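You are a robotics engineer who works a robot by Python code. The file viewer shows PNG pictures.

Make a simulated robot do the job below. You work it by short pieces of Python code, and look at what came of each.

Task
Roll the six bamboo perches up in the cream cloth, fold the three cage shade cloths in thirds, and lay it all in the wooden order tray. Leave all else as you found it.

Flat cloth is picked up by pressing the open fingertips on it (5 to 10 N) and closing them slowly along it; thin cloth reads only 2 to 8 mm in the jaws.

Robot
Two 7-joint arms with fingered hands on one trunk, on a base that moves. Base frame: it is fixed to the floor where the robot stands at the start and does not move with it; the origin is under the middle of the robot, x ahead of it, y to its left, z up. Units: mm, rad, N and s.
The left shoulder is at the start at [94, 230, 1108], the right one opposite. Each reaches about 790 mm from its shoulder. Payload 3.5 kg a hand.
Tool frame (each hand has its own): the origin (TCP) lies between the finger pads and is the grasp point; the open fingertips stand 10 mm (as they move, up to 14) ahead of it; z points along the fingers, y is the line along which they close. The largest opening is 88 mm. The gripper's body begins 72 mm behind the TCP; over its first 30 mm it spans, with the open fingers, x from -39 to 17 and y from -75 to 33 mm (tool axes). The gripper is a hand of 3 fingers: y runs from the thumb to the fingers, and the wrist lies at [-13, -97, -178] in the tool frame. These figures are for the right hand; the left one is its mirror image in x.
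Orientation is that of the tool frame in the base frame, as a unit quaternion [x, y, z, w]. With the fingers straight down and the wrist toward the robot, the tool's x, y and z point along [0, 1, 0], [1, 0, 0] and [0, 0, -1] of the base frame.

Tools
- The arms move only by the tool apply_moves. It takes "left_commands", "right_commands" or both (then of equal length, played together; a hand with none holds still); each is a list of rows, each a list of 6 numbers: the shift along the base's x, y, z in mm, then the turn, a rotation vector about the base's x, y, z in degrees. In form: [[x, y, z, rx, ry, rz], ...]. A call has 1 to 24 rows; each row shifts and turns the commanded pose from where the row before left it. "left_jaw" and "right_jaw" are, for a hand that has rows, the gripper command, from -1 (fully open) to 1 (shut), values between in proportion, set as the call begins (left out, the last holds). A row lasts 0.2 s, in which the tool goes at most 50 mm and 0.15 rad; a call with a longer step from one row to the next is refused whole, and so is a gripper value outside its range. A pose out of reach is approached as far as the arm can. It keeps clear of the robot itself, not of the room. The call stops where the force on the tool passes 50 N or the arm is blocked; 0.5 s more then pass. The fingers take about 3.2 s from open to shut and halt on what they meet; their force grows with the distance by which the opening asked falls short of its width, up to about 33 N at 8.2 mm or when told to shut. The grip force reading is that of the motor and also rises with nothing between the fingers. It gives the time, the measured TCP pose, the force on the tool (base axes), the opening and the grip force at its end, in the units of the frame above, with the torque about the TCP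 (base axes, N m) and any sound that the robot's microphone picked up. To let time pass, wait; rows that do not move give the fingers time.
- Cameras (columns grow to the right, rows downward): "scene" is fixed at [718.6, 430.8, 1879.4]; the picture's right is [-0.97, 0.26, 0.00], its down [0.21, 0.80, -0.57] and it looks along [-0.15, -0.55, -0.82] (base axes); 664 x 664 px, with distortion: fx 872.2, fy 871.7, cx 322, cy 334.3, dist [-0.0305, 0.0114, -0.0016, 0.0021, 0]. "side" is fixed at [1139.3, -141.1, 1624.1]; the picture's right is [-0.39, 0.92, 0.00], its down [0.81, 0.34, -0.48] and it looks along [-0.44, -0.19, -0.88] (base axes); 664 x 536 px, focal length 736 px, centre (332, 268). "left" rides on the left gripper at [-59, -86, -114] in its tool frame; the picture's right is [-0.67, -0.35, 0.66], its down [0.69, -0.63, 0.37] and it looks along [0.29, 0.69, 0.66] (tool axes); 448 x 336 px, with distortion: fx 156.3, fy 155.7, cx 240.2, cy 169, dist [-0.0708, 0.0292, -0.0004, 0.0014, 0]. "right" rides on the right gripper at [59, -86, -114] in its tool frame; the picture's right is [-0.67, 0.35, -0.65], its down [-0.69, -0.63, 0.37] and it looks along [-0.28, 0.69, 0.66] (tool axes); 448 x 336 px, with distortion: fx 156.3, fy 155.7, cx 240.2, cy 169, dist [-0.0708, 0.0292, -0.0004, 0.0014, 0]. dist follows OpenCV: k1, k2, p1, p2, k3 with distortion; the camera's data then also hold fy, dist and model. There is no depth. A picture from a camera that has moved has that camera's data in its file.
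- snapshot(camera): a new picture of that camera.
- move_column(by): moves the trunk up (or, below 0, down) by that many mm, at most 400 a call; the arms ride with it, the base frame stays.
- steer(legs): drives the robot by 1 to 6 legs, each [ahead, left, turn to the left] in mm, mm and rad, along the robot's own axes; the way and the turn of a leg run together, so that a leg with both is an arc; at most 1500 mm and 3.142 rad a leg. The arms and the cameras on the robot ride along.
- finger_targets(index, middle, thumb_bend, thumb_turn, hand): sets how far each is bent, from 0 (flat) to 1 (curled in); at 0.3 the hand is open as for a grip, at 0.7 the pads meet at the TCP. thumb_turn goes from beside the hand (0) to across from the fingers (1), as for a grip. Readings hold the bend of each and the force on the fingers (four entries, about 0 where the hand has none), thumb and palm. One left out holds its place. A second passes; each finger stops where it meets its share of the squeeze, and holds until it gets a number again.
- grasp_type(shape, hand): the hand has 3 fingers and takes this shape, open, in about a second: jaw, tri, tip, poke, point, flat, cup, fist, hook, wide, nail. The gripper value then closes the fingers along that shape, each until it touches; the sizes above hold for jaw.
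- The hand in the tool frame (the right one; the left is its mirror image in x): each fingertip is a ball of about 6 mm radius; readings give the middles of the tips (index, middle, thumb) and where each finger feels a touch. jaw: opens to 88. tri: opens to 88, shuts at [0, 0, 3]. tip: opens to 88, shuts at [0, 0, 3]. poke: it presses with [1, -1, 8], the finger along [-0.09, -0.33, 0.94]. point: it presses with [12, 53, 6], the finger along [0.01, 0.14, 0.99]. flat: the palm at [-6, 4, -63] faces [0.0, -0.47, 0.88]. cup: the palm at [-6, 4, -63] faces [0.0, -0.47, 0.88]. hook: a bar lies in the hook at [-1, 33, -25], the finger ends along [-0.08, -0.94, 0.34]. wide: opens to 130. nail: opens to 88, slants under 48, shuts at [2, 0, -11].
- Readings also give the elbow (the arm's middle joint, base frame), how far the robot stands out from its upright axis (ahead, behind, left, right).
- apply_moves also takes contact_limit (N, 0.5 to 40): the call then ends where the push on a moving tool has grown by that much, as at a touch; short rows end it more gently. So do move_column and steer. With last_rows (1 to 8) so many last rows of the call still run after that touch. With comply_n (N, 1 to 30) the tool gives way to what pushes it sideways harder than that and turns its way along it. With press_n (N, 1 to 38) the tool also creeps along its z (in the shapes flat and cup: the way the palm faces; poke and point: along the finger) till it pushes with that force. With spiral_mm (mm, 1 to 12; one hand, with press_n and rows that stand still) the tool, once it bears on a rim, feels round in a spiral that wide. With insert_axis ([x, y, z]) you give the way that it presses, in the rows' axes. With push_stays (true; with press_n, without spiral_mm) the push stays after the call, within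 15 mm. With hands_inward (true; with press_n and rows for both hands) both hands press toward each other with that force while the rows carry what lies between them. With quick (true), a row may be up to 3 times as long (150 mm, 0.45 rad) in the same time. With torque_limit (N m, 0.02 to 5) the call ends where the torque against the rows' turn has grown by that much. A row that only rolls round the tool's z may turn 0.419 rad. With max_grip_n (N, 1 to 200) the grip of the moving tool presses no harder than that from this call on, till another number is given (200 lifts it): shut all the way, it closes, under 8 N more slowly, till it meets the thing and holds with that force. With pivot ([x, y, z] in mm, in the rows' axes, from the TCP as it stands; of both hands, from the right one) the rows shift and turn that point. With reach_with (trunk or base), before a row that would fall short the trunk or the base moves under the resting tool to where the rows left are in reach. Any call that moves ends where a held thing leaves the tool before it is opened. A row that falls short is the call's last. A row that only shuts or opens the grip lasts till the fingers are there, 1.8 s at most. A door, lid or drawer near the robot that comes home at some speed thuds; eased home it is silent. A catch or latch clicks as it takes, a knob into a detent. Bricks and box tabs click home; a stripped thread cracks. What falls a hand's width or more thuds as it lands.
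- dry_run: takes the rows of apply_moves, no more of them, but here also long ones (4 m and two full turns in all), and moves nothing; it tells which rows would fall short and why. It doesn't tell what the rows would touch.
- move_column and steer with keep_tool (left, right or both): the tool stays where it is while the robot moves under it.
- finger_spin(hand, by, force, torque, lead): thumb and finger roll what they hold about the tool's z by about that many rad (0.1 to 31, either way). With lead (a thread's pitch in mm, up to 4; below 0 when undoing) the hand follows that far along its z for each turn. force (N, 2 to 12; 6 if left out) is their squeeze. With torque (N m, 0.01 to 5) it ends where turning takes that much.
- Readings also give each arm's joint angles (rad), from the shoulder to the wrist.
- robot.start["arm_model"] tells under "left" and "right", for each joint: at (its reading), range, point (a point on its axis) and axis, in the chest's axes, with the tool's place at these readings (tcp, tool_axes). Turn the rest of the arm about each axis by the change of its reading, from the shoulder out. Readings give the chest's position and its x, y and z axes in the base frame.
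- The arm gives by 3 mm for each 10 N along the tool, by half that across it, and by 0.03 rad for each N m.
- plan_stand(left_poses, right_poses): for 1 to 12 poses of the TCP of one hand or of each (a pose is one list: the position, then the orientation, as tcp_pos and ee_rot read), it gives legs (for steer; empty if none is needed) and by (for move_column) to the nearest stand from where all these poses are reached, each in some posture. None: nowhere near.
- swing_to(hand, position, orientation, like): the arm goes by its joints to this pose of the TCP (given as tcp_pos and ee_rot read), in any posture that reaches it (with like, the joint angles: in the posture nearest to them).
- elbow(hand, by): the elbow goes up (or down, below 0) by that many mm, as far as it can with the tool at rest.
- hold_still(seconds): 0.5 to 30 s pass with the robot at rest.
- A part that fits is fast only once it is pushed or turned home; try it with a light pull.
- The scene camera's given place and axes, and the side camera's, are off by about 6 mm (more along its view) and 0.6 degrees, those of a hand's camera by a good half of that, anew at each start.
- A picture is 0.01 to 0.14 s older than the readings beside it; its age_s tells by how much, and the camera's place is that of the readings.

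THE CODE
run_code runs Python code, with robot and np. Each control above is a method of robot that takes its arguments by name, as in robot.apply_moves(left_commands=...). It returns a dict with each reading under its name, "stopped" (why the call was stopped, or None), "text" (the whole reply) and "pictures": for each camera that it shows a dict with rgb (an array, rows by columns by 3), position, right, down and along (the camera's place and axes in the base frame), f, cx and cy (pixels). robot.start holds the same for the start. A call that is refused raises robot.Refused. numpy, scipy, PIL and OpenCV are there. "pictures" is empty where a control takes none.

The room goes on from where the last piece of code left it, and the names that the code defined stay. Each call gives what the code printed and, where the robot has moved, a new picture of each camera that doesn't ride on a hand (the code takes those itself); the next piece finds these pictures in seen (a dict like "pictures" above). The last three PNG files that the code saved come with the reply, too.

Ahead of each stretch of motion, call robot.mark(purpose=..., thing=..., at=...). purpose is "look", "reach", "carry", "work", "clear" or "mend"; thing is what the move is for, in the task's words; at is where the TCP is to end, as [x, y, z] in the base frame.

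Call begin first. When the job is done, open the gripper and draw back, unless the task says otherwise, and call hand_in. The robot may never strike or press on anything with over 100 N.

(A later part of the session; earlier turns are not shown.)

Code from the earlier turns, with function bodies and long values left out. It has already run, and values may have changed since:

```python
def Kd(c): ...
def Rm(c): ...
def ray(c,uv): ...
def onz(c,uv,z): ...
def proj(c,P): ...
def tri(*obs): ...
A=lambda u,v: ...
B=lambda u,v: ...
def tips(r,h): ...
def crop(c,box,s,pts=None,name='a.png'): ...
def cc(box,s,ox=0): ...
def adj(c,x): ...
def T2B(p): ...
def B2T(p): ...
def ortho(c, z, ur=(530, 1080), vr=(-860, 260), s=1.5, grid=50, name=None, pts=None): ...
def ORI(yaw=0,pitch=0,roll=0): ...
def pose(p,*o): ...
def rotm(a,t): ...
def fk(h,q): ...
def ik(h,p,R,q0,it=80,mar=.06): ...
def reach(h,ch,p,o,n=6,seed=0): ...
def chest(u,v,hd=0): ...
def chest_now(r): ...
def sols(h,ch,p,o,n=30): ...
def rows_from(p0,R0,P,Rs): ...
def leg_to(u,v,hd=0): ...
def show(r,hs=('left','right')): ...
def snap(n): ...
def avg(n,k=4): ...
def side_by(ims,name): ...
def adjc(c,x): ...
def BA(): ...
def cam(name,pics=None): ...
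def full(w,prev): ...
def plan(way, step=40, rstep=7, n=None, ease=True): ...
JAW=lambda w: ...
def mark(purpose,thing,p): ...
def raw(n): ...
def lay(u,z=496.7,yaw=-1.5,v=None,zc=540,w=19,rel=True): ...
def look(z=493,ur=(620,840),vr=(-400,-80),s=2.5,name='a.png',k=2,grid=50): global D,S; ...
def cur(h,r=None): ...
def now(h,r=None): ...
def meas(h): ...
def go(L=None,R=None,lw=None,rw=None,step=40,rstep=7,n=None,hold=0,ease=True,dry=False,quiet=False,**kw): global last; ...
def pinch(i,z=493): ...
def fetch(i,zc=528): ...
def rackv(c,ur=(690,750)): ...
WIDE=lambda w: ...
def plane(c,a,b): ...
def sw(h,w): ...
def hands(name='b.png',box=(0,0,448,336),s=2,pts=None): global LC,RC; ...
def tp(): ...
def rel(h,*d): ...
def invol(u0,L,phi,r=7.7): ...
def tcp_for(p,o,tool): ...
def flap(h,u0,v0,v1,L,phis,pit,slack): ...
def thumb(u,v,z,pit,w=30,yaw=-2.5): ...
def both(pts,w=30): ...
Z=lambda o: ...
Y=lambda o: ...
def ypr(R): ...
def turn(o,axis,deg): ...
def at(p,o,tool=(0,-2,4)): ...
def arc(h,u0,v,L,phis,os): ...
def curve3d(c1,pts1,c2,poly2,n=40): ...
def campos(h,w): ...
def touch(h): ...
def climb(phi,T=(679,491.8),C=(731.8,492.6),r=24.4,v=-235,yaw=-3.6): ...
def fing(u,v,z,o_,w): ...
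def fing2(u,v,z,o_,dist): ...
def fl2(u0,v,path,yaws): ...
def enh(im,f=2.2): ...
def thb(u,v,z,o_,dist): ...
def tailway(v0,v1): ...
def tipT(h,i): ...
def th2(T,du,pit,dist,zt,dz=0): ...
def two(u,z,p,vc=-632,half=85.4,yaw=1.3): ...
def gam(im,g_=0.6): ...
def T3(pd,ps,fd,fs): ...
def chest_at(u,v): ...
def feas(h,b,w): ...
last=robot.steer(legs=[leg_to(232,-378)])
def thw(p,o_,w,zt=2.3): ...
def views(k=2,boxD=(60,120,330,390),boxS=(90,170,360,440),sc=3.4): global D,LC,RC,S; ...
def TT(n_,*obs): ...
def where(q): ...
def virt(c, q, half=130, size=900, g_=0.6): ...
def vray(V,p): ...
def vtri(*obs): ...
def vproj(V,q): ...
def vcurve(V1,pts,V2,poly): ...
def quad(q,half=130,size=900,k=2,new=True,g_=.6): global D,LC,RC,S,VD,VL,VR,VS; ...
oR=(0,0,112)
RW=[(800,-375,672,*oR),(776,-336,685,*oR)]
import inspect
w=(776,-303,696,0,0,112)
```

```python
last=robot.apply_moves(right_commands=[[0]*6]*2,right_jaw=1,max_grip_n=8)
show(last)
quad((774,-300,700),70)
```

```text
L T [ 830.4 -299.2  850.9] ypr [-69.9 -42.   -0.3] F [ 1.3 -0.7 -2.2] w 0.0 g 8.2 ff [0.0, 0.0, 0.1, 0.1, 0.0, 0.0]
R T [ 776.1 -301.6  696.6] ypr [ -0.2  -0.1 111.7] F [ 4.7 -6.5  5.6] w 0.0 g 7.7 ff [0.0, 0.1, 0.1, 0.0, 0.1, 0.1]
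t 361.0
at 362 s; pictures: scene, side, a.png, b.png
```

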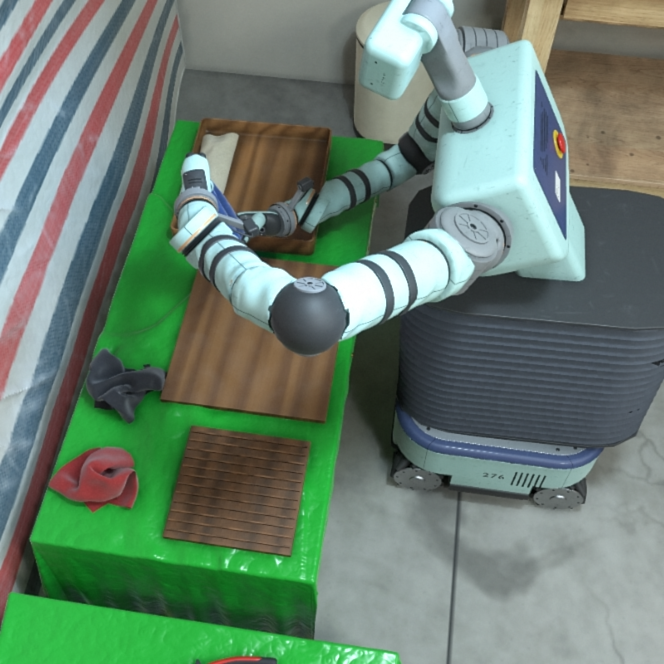

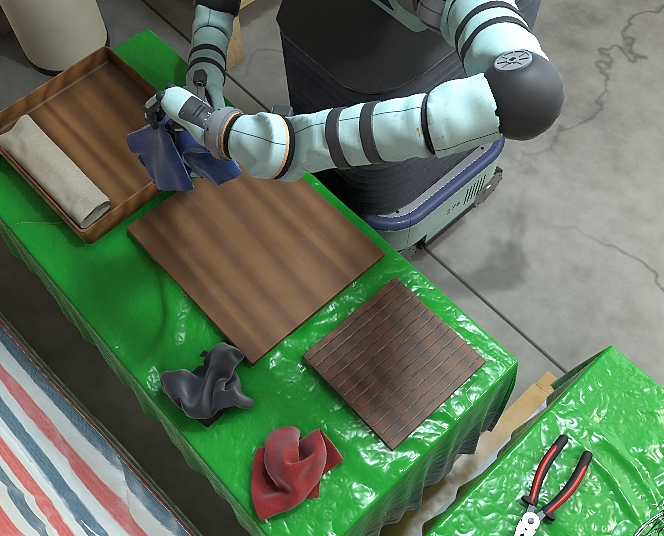

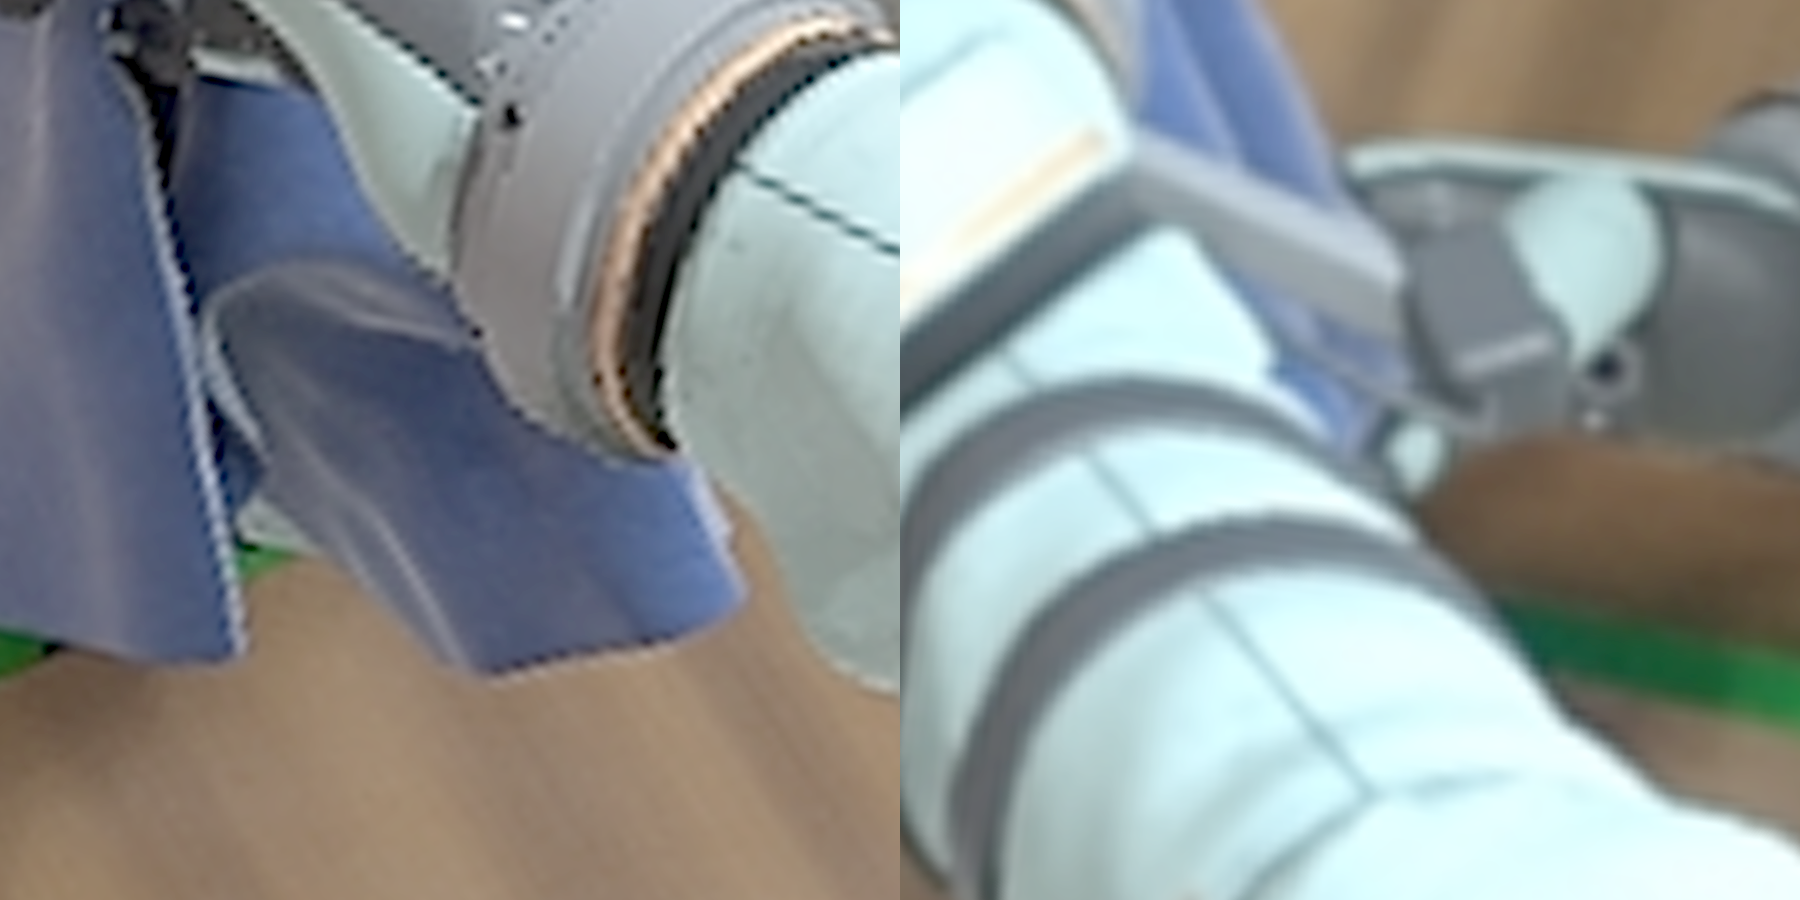

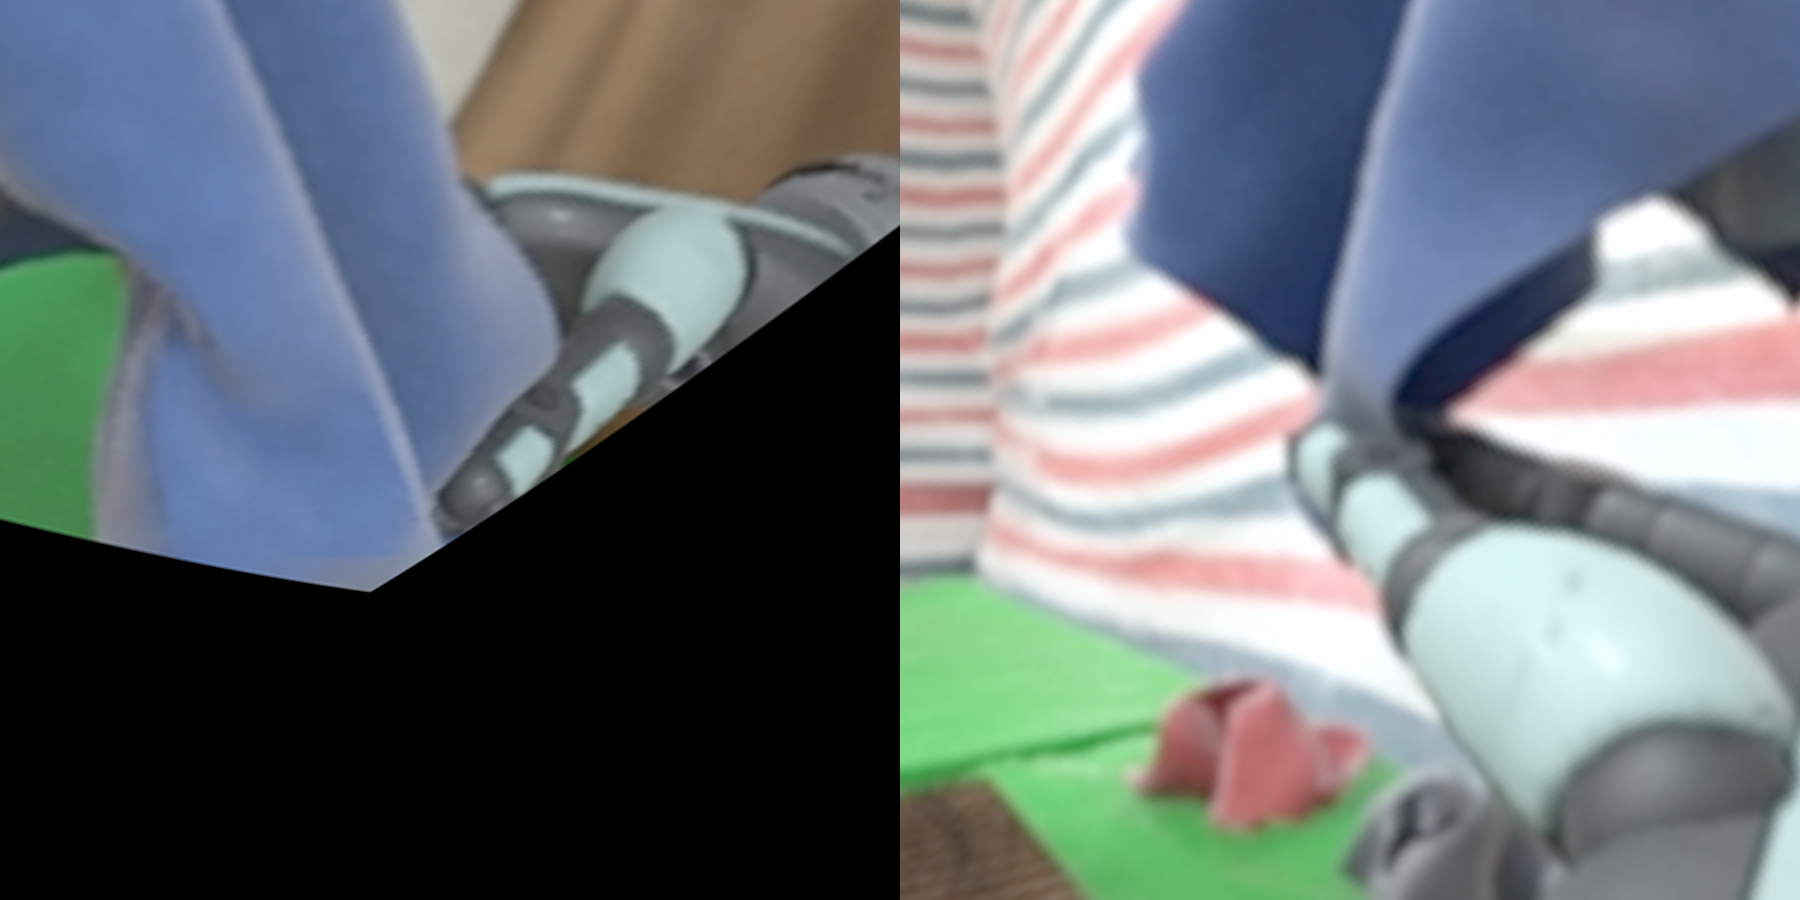

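```python
b=(232,-376)
for z in(800,850):
  for p in(0,-20):
    for r in(-20,0,20,45):
        w=(790,-390,z,0,p,r);print(w,feas('right',b,w),sw('right',w))
print(last['right_joint angles'],last['left_joint angles'])
print([j['range'] for j in robot.start['arm_model']['right']['joints']] if 'joints' in robot.start['arm_model']['right'] else robot.start['arm_model']['right'])
```

```text
(790, -390, 800, 0, 0, -20) (np.float64(0.6), [2.34, 0.67, -1.45, 1.89, 2.06, -2.27, 2.36]) (array([ 693., -341.,  972.]), 412)
(790, -390, 800, 0, 0, 0) (np.float64(0.47), [1.97, 0.77, -1.05, 2.05, 1.87, -2.29, 2.4]) (array([ 693., -403.,  978.]), 375)
(790, -390, 800, 0, 0, 20) (np.float64(0.34), [1.57, 0.71, -0.63, 2.17, 1.64, -2.24, 2.29]) (array([ 693., -463.,  963.]), 341)
(790, -390, 800, 0, 0, 45) (np.float64(0.25), [1.12, -0.07, 0.05, 2.26, 1.31, -2.47, 1.78]) (array([ 693., -525.,  917.]), 311)
(790, -390, 800, 0, -20, -20) (np.float64(0.11), [1.25, -0.21, -0.48, 2.03, 0.32, -2.75, 1.33]) (array([ 640., -341.,  928.]), 368)
(790, -390, 800, 0, -20, 0) (np.float64(0.27), [1.9, 0.73, -1.1, 2.25, 1.61, -2.52, 2.63]) (array([ 638., -403.,  934.]), 324)
(790, -390, 800, 0, -20, 20) (np.float64(0.18), [1.1, -0.07, -0.25, 2.34, 0.73, -2.37, 1.41]) (array([ 643., -463.,  920.]), 291)
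(790, -390, 800, 0, -20, 45) (np.float64(0.14), [0.92, -0.08, -0.05, 2.38, 0.88, -1.9, 1.21]) (array([ 659., -525.,  876.]), 277)
(790, -390, 850, 0, 0, -20) (np.float64(0.5), [2.46, 0.7, -1.45, 1.84, 2.16, -2.25, 2.28]) (array([ 693., -341., 1022.]), 425)
(790, -390, 850, 0, 0, 0) (np.float64(0.52), [2.1, 0.8, -1.02, 1.99, 2.01, -2.32, 2.39]) (array([ 693., -403., 1028.]), 390)
(790, -390, 850, 0, 0, 20) (np.float64(0.39), [1.75, 0.78, -0.65, 2.12, 1.8, -2.23, 2.34]) (array([ 693., -463., 1013.]), 356)
(790, -390, 850, 0, 0, 45) (np.float64(0.27), [1.31, 0.43, -0.17, 2.24, 1.53, -2.21, 2.13]) (array([ 693., -525.,  967.]), 320)
(790, -390, 850, 0, -20, -20) (np.float64(0.13), [2.34, 0.65, -1.38, 2.04, 2.14, -2.73, 2.83]) (array([ 640., -341.,  978.]), 377)
(790, -390, 850, 0, -20, 0) (np.float64(0.3), [2.04, 0.77, -1.06, 2.21, 1.77, -2.52, 2.62]) (array([ 638., -403.,  984.]), 335)
(790, -390, 850, 0, -20, 20) (np.float64(0.19), [1.45, 0.45, -0.45, 2.32, 1.38, -2.56, 2.18]) (array([ 643., -463.,  970.]), 301)
(790, -390, 850, 0, -20, 45) (np.float64(0.13), [1.11, -0.07, 0.01, 2.38, 1.02, -2.15, 1.41]) (array([ 659., -525.,  926.]), 280)
[0.691, 0.316, -0.62, 1.773, -0.021, 0.166, 2.082] [2.505, 1.463, -2.117, 2.016, 0.696, 0.431, 0.836]
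{'at': [-0.48974, 0.87825, -0.19408, 2.46772, 0.39113, -1.11387, 1.07966], 'range': [[-1.15192, 2.96706], [-0.40143, 2.56563], [-2.56563, 2.56563], [0.03491, 2.51327], [-2.86234, 2.86234], [-2.86234, 2.86234], [-3.00197, 3.00197]], 'point': [[37.2, -171.8, 1.0], [27.9, -238.5, 3.3], [-7.6, -305.4, -45.9], [-66.8, -461.9, -177.4], [19.3, -423.1, -194.1], [178.1, -311.9, -181.2], [220.1, -311.9, -216.7]], 'axis': [[-0.0009, -0.955, 0.2966], [-0.8834, 0.1397, 0.4472], [-0.3929, -0.741, -0.5446], [0.4209, -0.6714, 0.6099], [0.8172, 0.5725, 0.0664], [0.8757, -0.4065, 0.2607], [0.7634, -0.0001, -0.6459]], 'slides': [False, False, False, False, False, False, False], 'tcp': [311.9, -299.3, -333.2], 'tool_axes': [[-0.0016, 1.0, -0.0021], [0.9753, 0.0021, 0.221], [0.221, -0.0017, -0.9753]]}
at 362 s; pictures: none, as the robot has not moved
```

```python
Rw=[(783,-365,742,0,0,75),(790,-410,835,0,0,20)]
Lw=[(830,-288,828,-70,-42,0),(815,-298,730,-70,-42,0)]
go(L=Lw,R=Rw,n=18,dry=True)
mark('carry','blue shade cloth',Rw[-1])
go(L=Lw,R=Rw,n=18)
print(last['right_joint angles'],last['left_joint angles'])
quad((800,-350,730),190)
```

```text
18 every row is in reach
left fingertips at the last pose, as now bent (base frame): [[624.0, -602.0, 729.0], [637.0, -602.0, 727.0], [630.0, -594.0, 722.0]]
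right fingertips at the last pose, as now bent (base frame): [[564.0, -689.0, 833.0], [557.0, -697.0, 829.0], [555.0, -688.0, 831.0]]
L T [ 815.8 -297.   730.4] ypr [-69.9 -42.   -0.3] F [ 1.3 -0.7 -2. ] w 0.0 g 7.9 ff [0.0, 0.0, 0.0, 0.1, 0.0, 0.0]
R T [ 789.9 -408.3  835.4] ypr [ 0.1 -0.  19.8] F [-1.  -1.9 -1.1] w 0.0 g 7.8 ff [0.0, 0.0, 0.1, 0.0, 0.0, 0.1]
t 366.3
[2.096, 1.112, -1.154, 2.19, 1.684, -1.62, 2.215] [1.99, 1.412, -1.868, 2.023, 0.911, 0.443, 0.326]
at 367 s; pictures: scene, side, a.png, b.png
```

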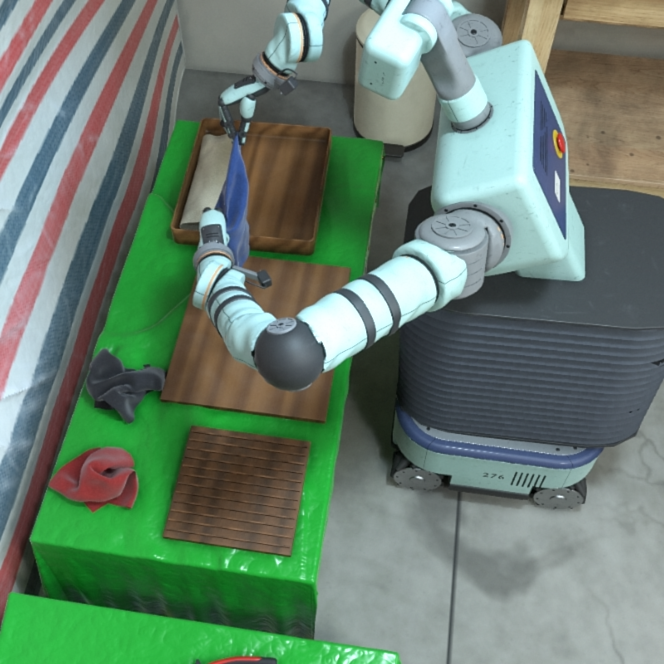

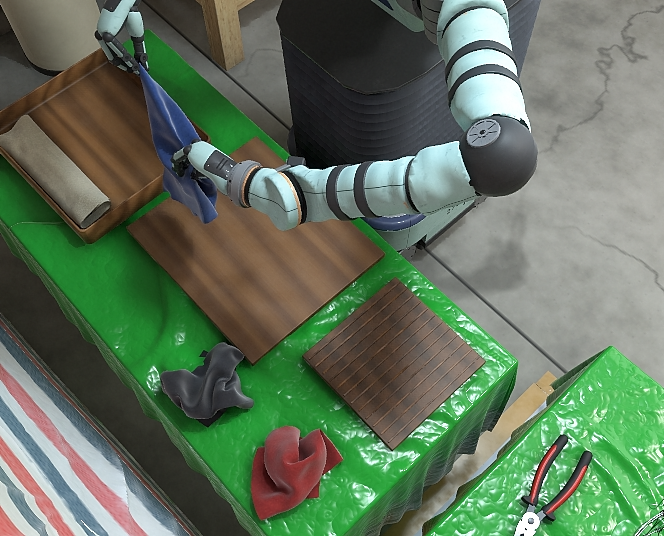

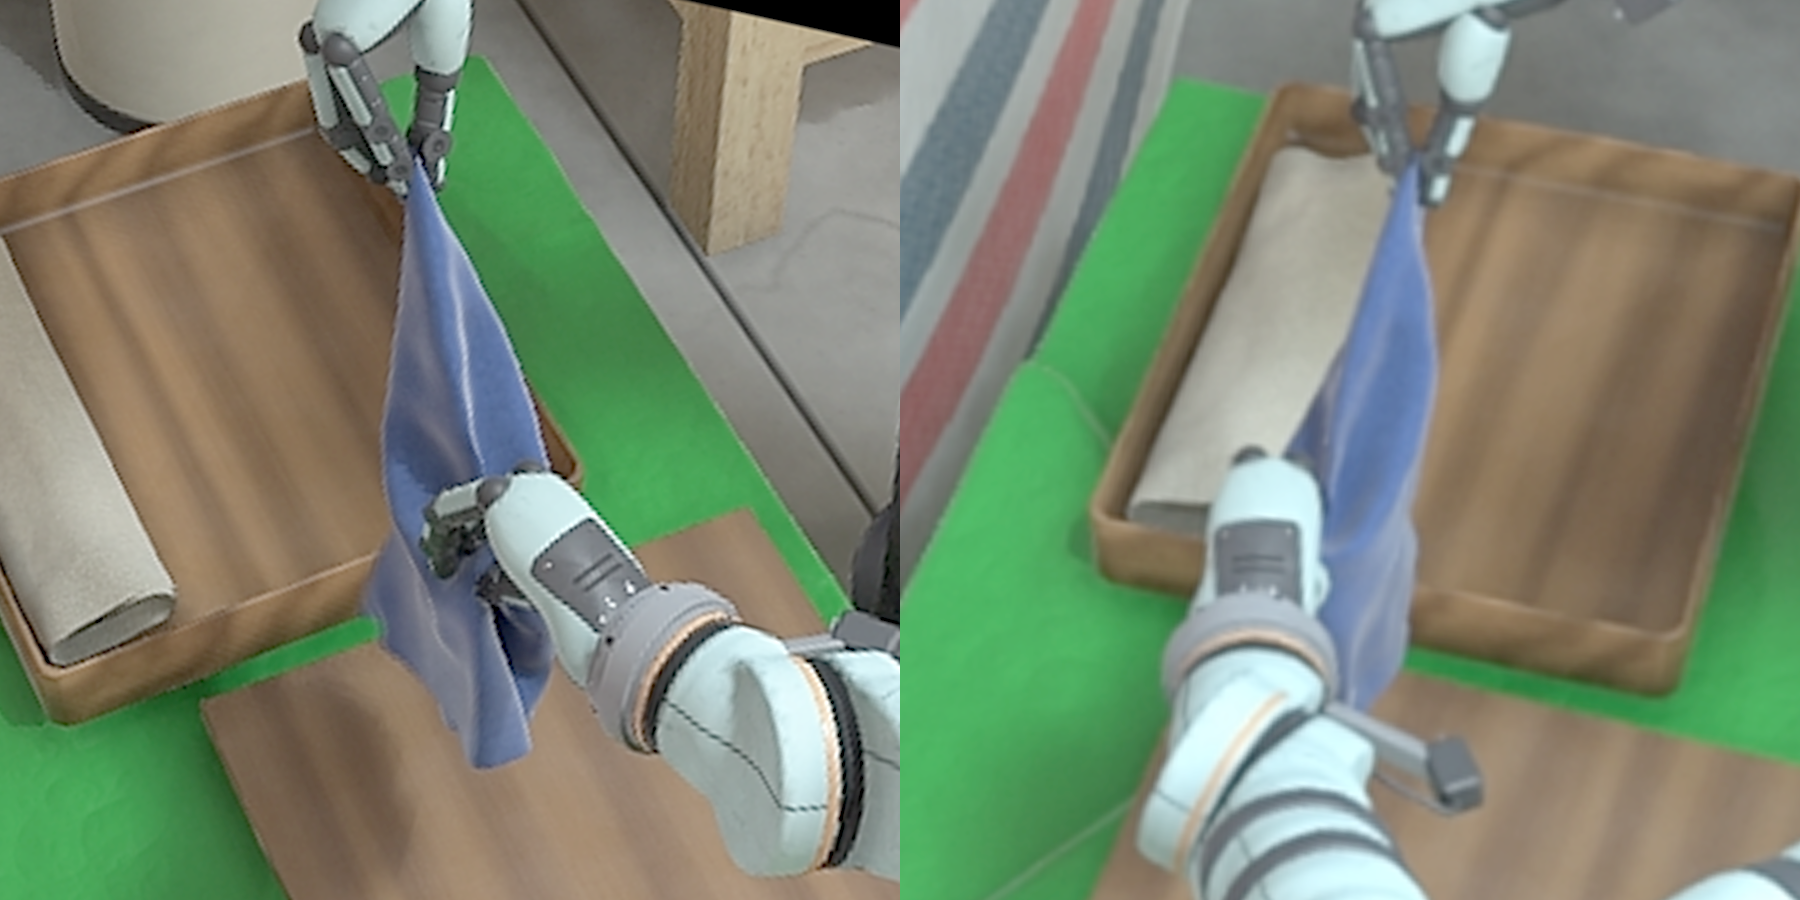

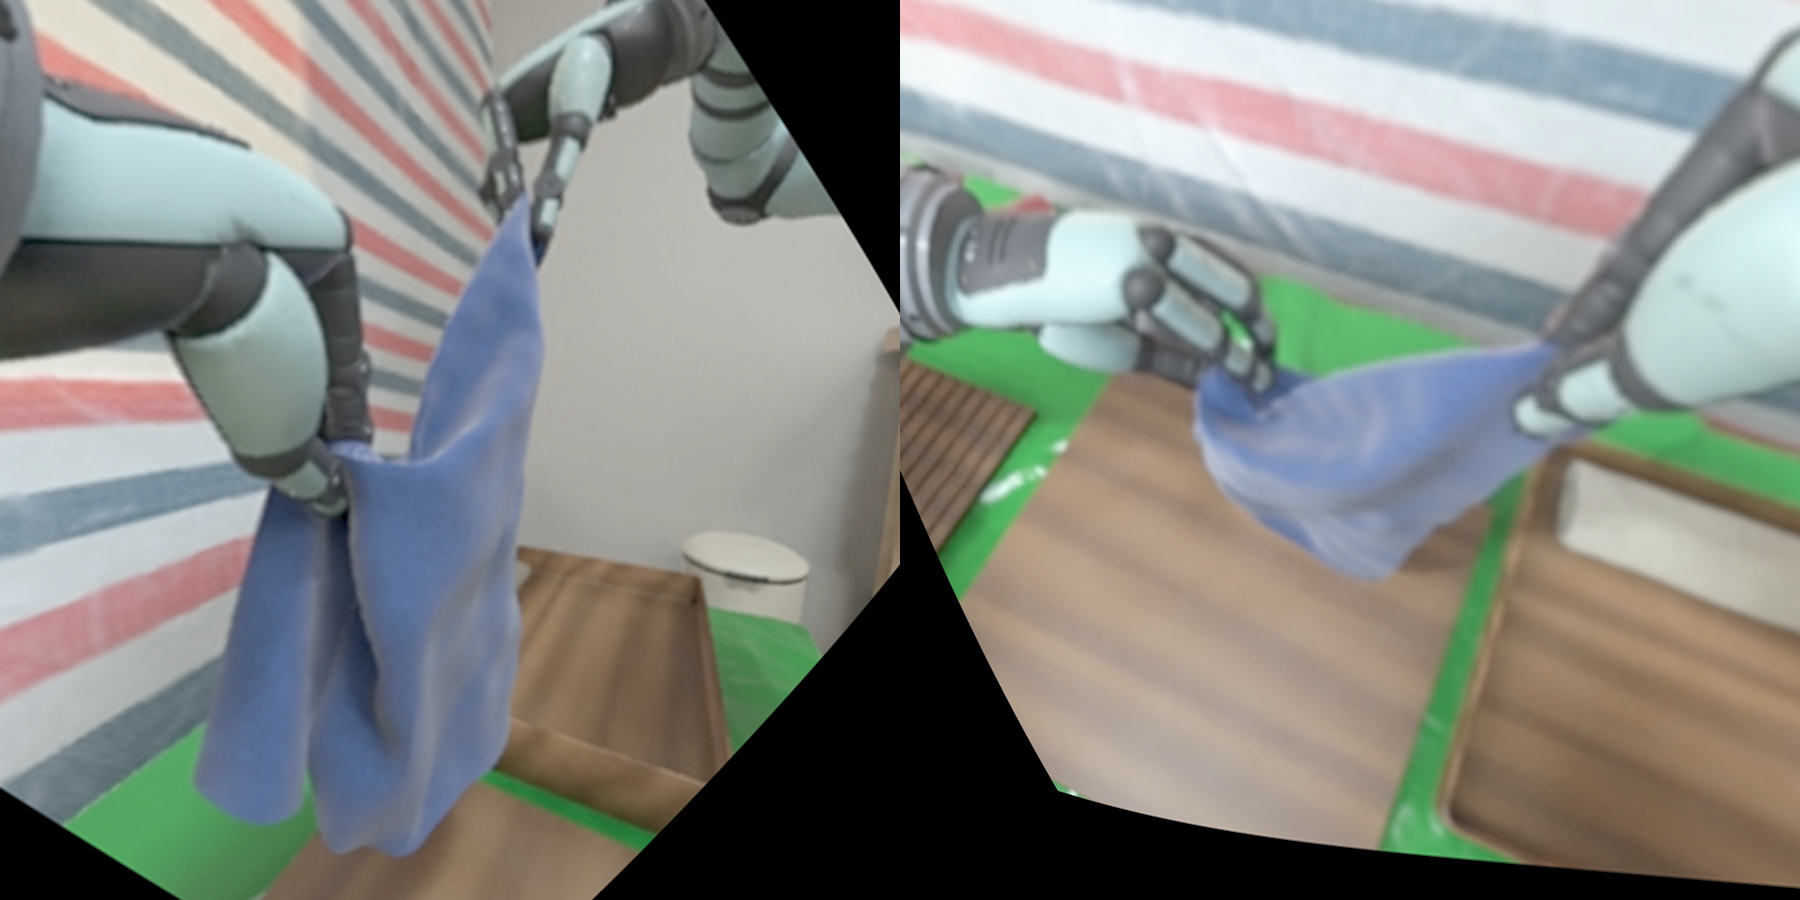

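```python
Lw=[(803,-265,752,-60,-38,-12),(790,-200,700,-15,-12,-62)]
Rw=[(790,-402,843,0,0,15),(790,-385,860,0,0,0)]
print(feas('left',b,Lw[-1]),sw('left',Lw[-1]))
mark('clear','blue shade cloth',Lw[-1])
last=robot.apply_moves(left_commands=[[0]*6]*1,left_jaw=JAW(22))
go(L=Lw,R=Rw,n=12)
print(last['right_joint angles'],last['left_joint angles'])
quad((795,-375,700),200)
```

```text
(np.float64(0.55), [0.53, 1.02, -0.07, 1.96, 2.15, -0.8, 0.35]) (array([726., -14., 750.]), 369)
L T [ 790.8 -198.9  699.9] ypr [-14.9 -12.1 -62.4] F [ 2.8 -2.8 -2.7] w 23.2 g 0.1 ff [0.0, 0.0, 0.0, 0.0, 0.1, 0.0]
R T [ 790.4 -383.   860.6] ypr [0.  0.1 0.1] F [-0.6 -1.9  0. ] w 0.0 g 7.9 ff [0.0, 0.1, 0.1, 0.0, 0.1, 0.0]
t 371.3
[2.395, 0.874, -1.333, 1.967, 1.984, -1.946, 2.246] [1.96, 1.602, -2.096, 1.997, 0.808, 0.644, 1.306]
at 376 s; pictures: scene, side, a.png, b.png
```

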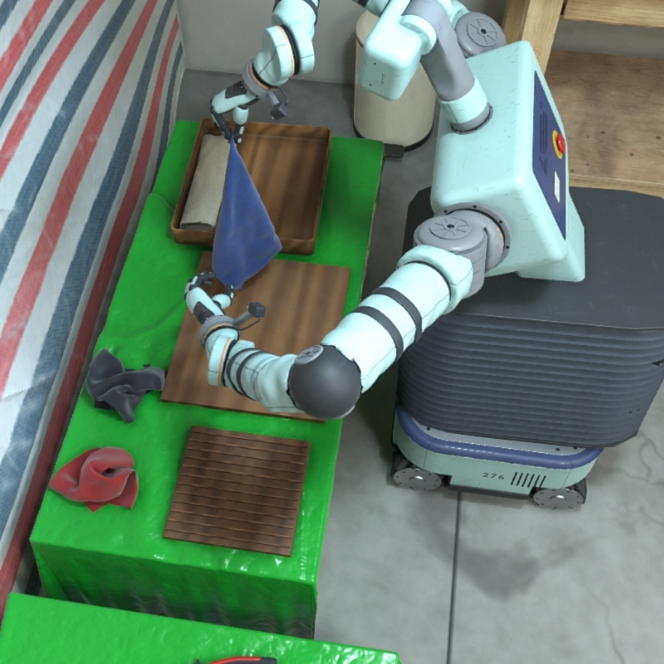

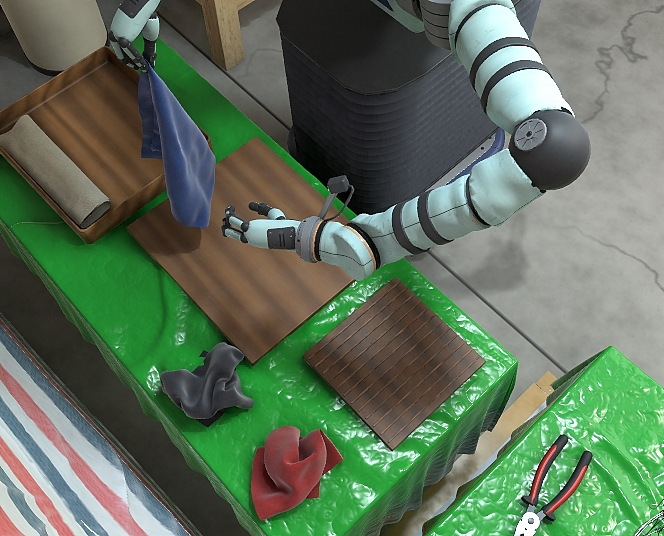

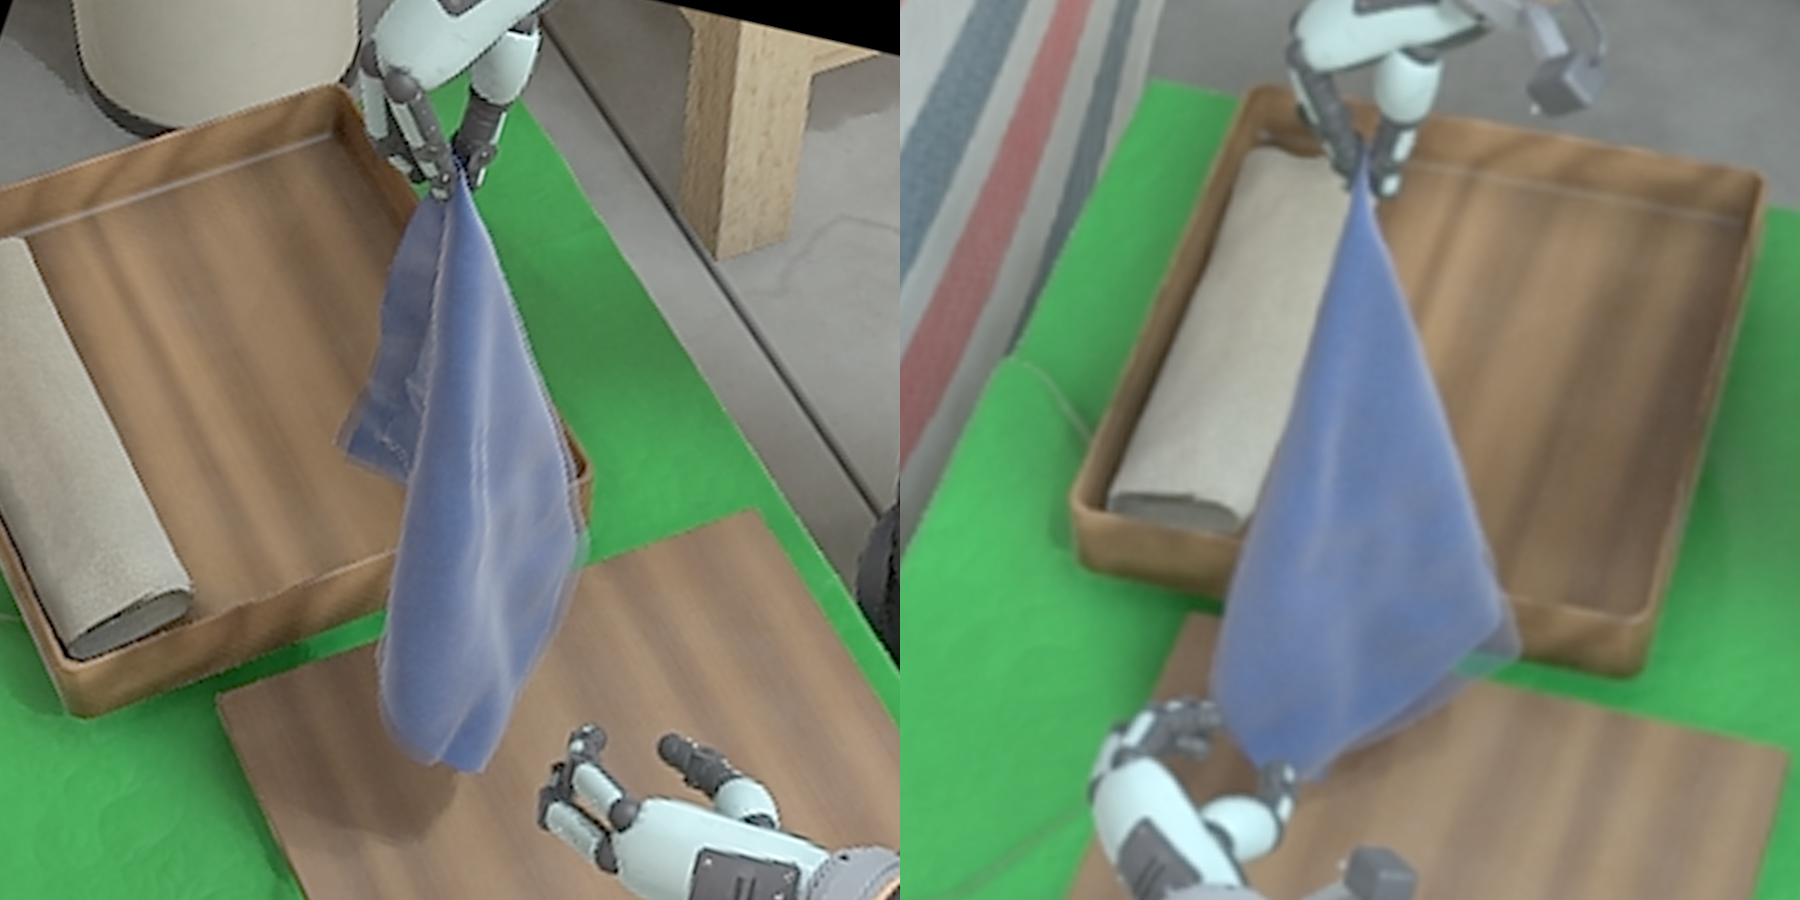

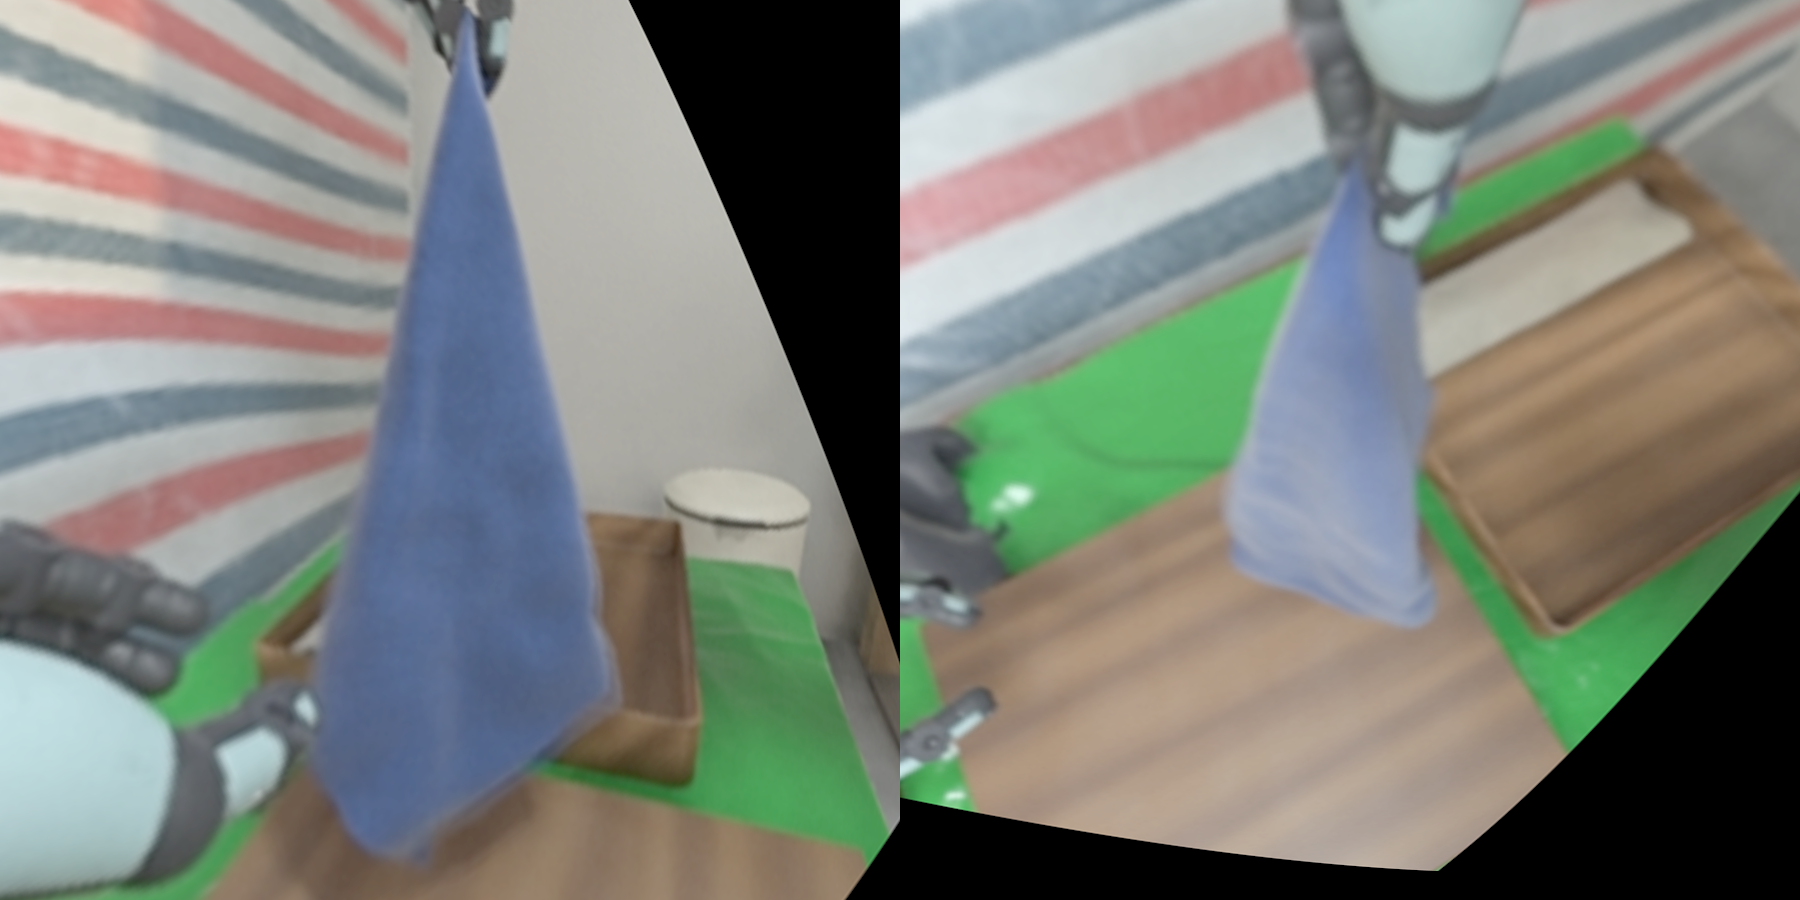

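```python
quad((795,-385,690),170,k=1)
```

```text
at 383 s; pictures: a.png, b.png
```

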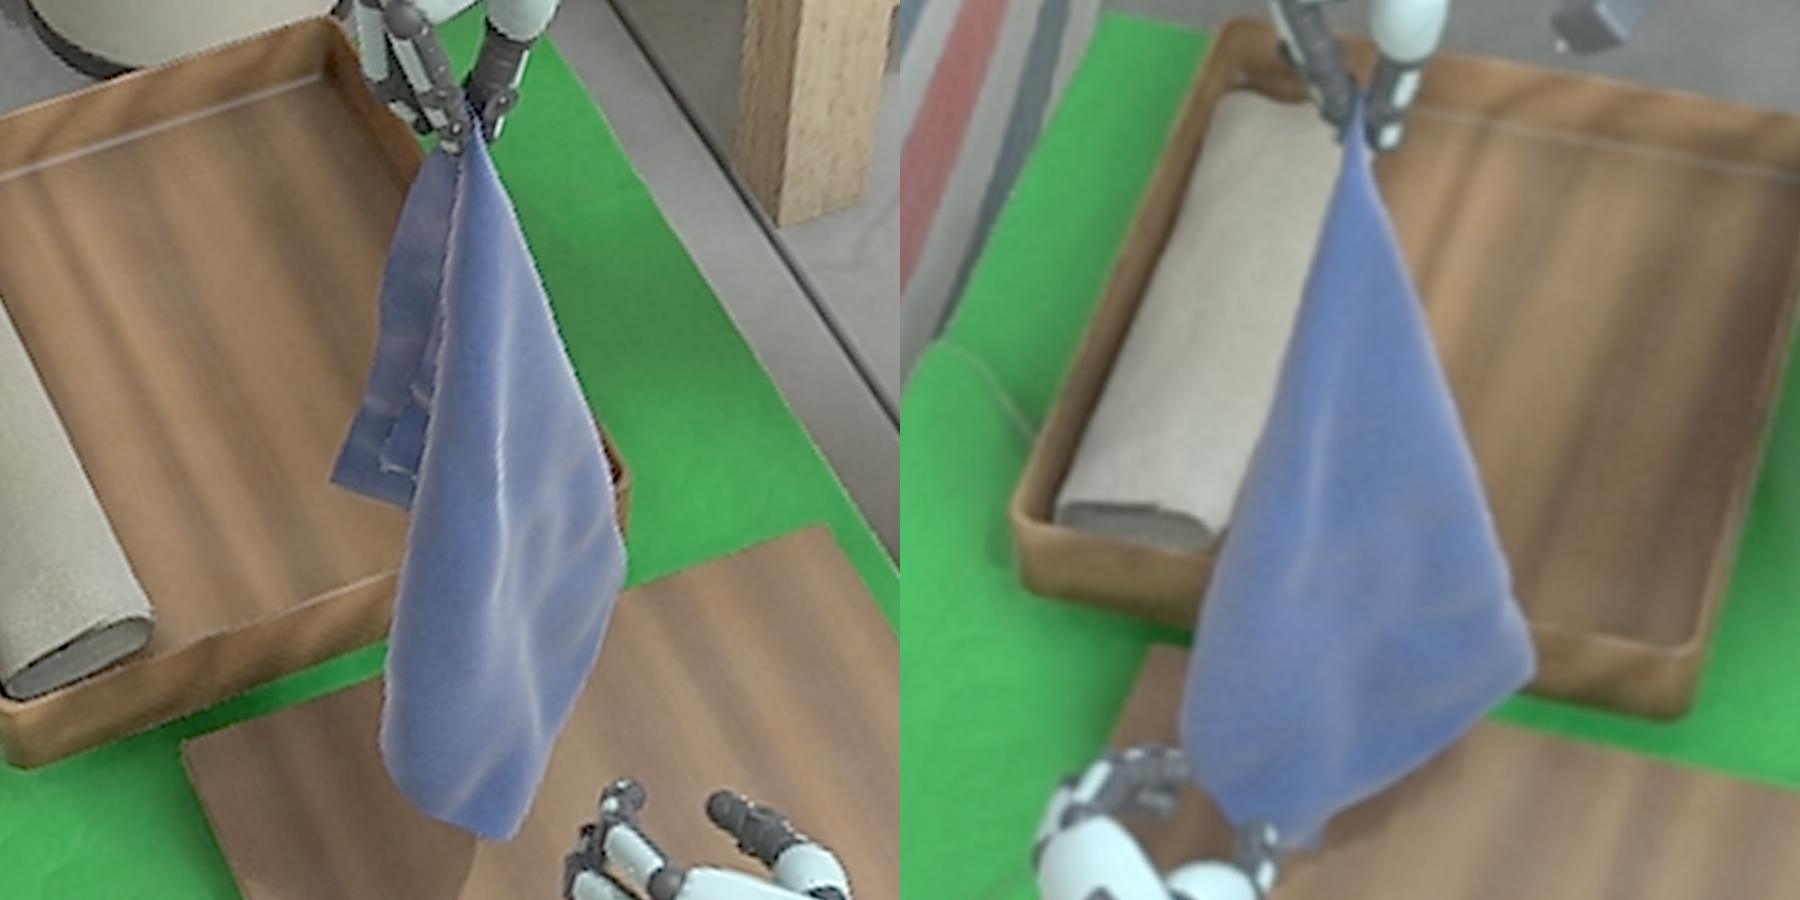

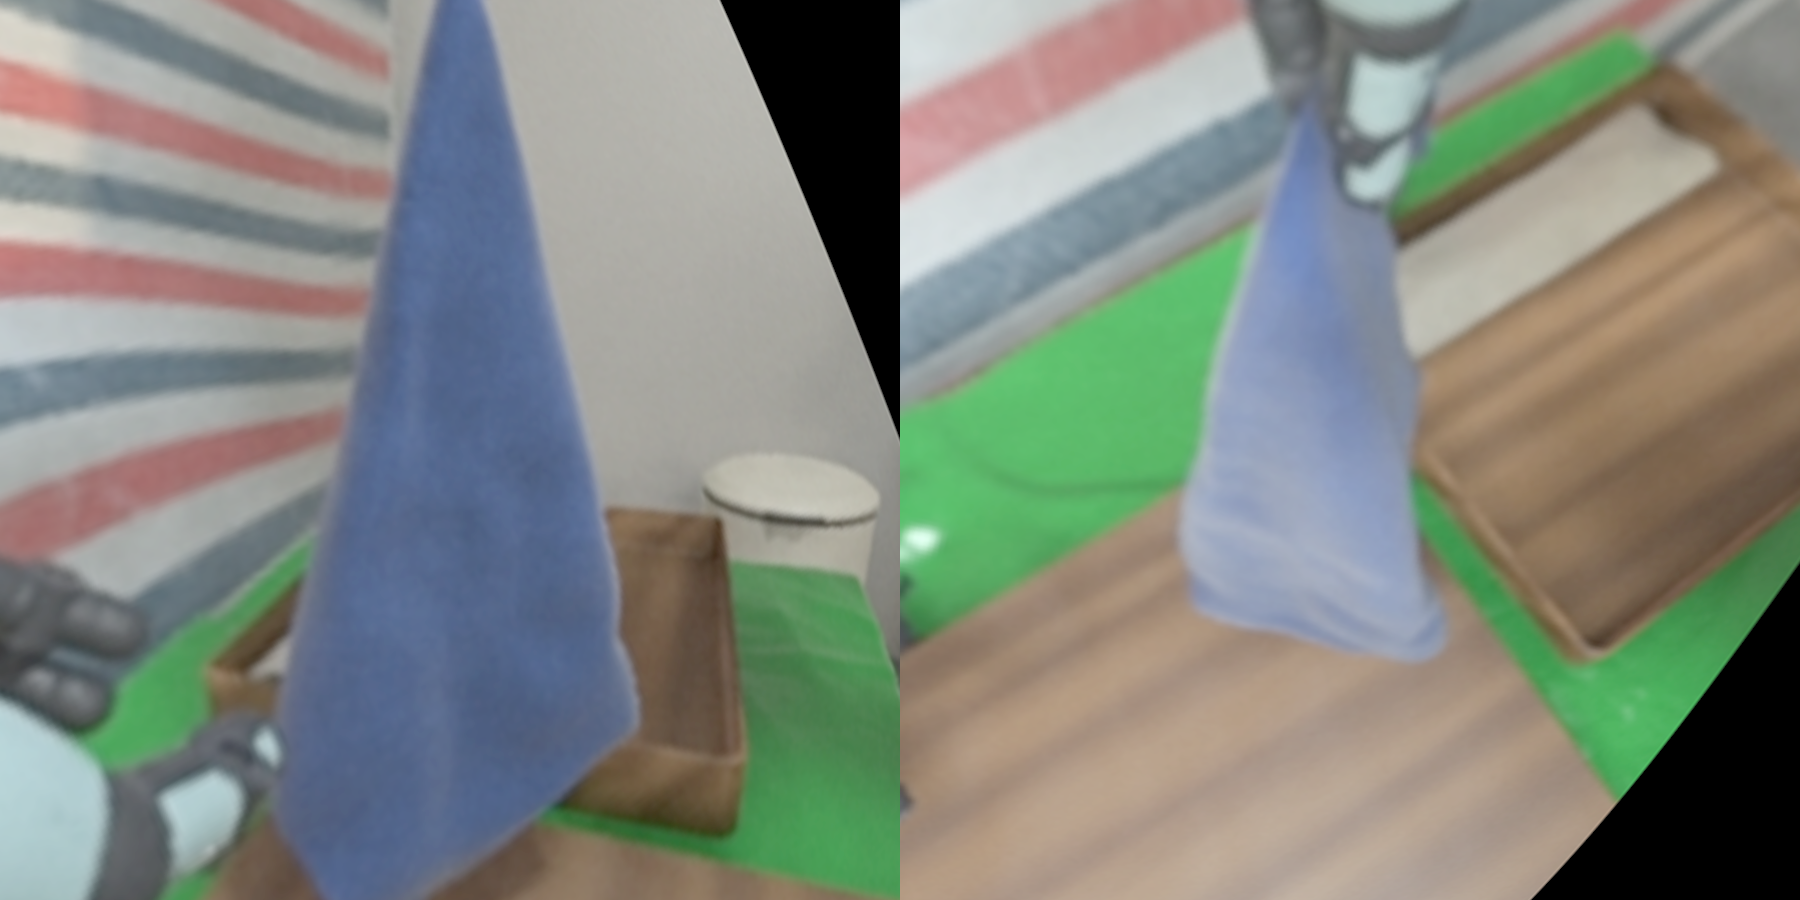

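```python
P0=meas('right')[:3]
print(P0)
for nm,obs in dict(bottom=((VD,(510,838)),(VS,(412,846))),near=((VS,(635,675)),(VL,(638,720)),(VR,(540,650))),near2=((VS,(635,675)),(VD,(627,570))),farrim=((VD,(383,752)),(VS,(285,745)))).items():
    r=vtri(*obs);print(nm,r)
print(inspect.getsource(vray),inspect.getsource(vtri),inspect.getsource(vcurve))
```

```text
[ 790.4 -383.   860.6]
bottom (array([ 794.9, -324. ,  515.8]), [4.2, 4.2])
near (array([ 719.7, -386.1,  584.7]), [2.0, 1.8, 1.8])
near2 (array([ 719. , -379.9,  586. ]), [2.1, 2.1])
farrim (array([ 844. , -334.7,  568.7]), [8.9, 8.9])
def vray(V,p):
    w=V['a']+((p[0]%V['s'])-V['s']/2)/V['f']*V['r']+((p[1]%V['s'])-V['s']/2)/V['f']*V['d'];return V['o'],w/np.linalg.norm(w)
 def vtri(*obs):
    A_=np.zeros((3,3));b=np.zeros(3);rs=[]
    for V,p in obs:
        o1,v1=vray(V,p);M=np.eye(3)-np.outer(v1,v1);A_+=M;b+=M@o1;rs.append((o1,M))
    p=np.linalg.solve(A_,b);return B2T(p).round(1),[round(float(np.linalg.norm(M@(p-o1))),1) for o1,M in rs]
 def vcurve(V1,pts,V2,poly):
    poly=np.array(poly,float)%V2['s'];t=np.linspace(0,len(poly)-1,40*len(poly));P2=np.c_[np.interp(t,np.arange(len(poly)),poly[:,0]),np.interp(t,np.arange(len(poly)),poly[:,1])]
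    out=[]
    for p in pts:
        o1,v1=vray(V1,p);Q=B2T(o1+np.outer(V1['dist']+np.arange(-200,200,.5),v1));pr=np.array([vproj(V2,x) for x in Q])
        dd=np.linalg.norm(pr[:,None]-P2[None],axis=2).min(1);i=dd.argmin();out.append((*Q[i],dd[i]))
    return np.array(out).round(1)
at 383 s; pictures: none, as the robot has not moved
```

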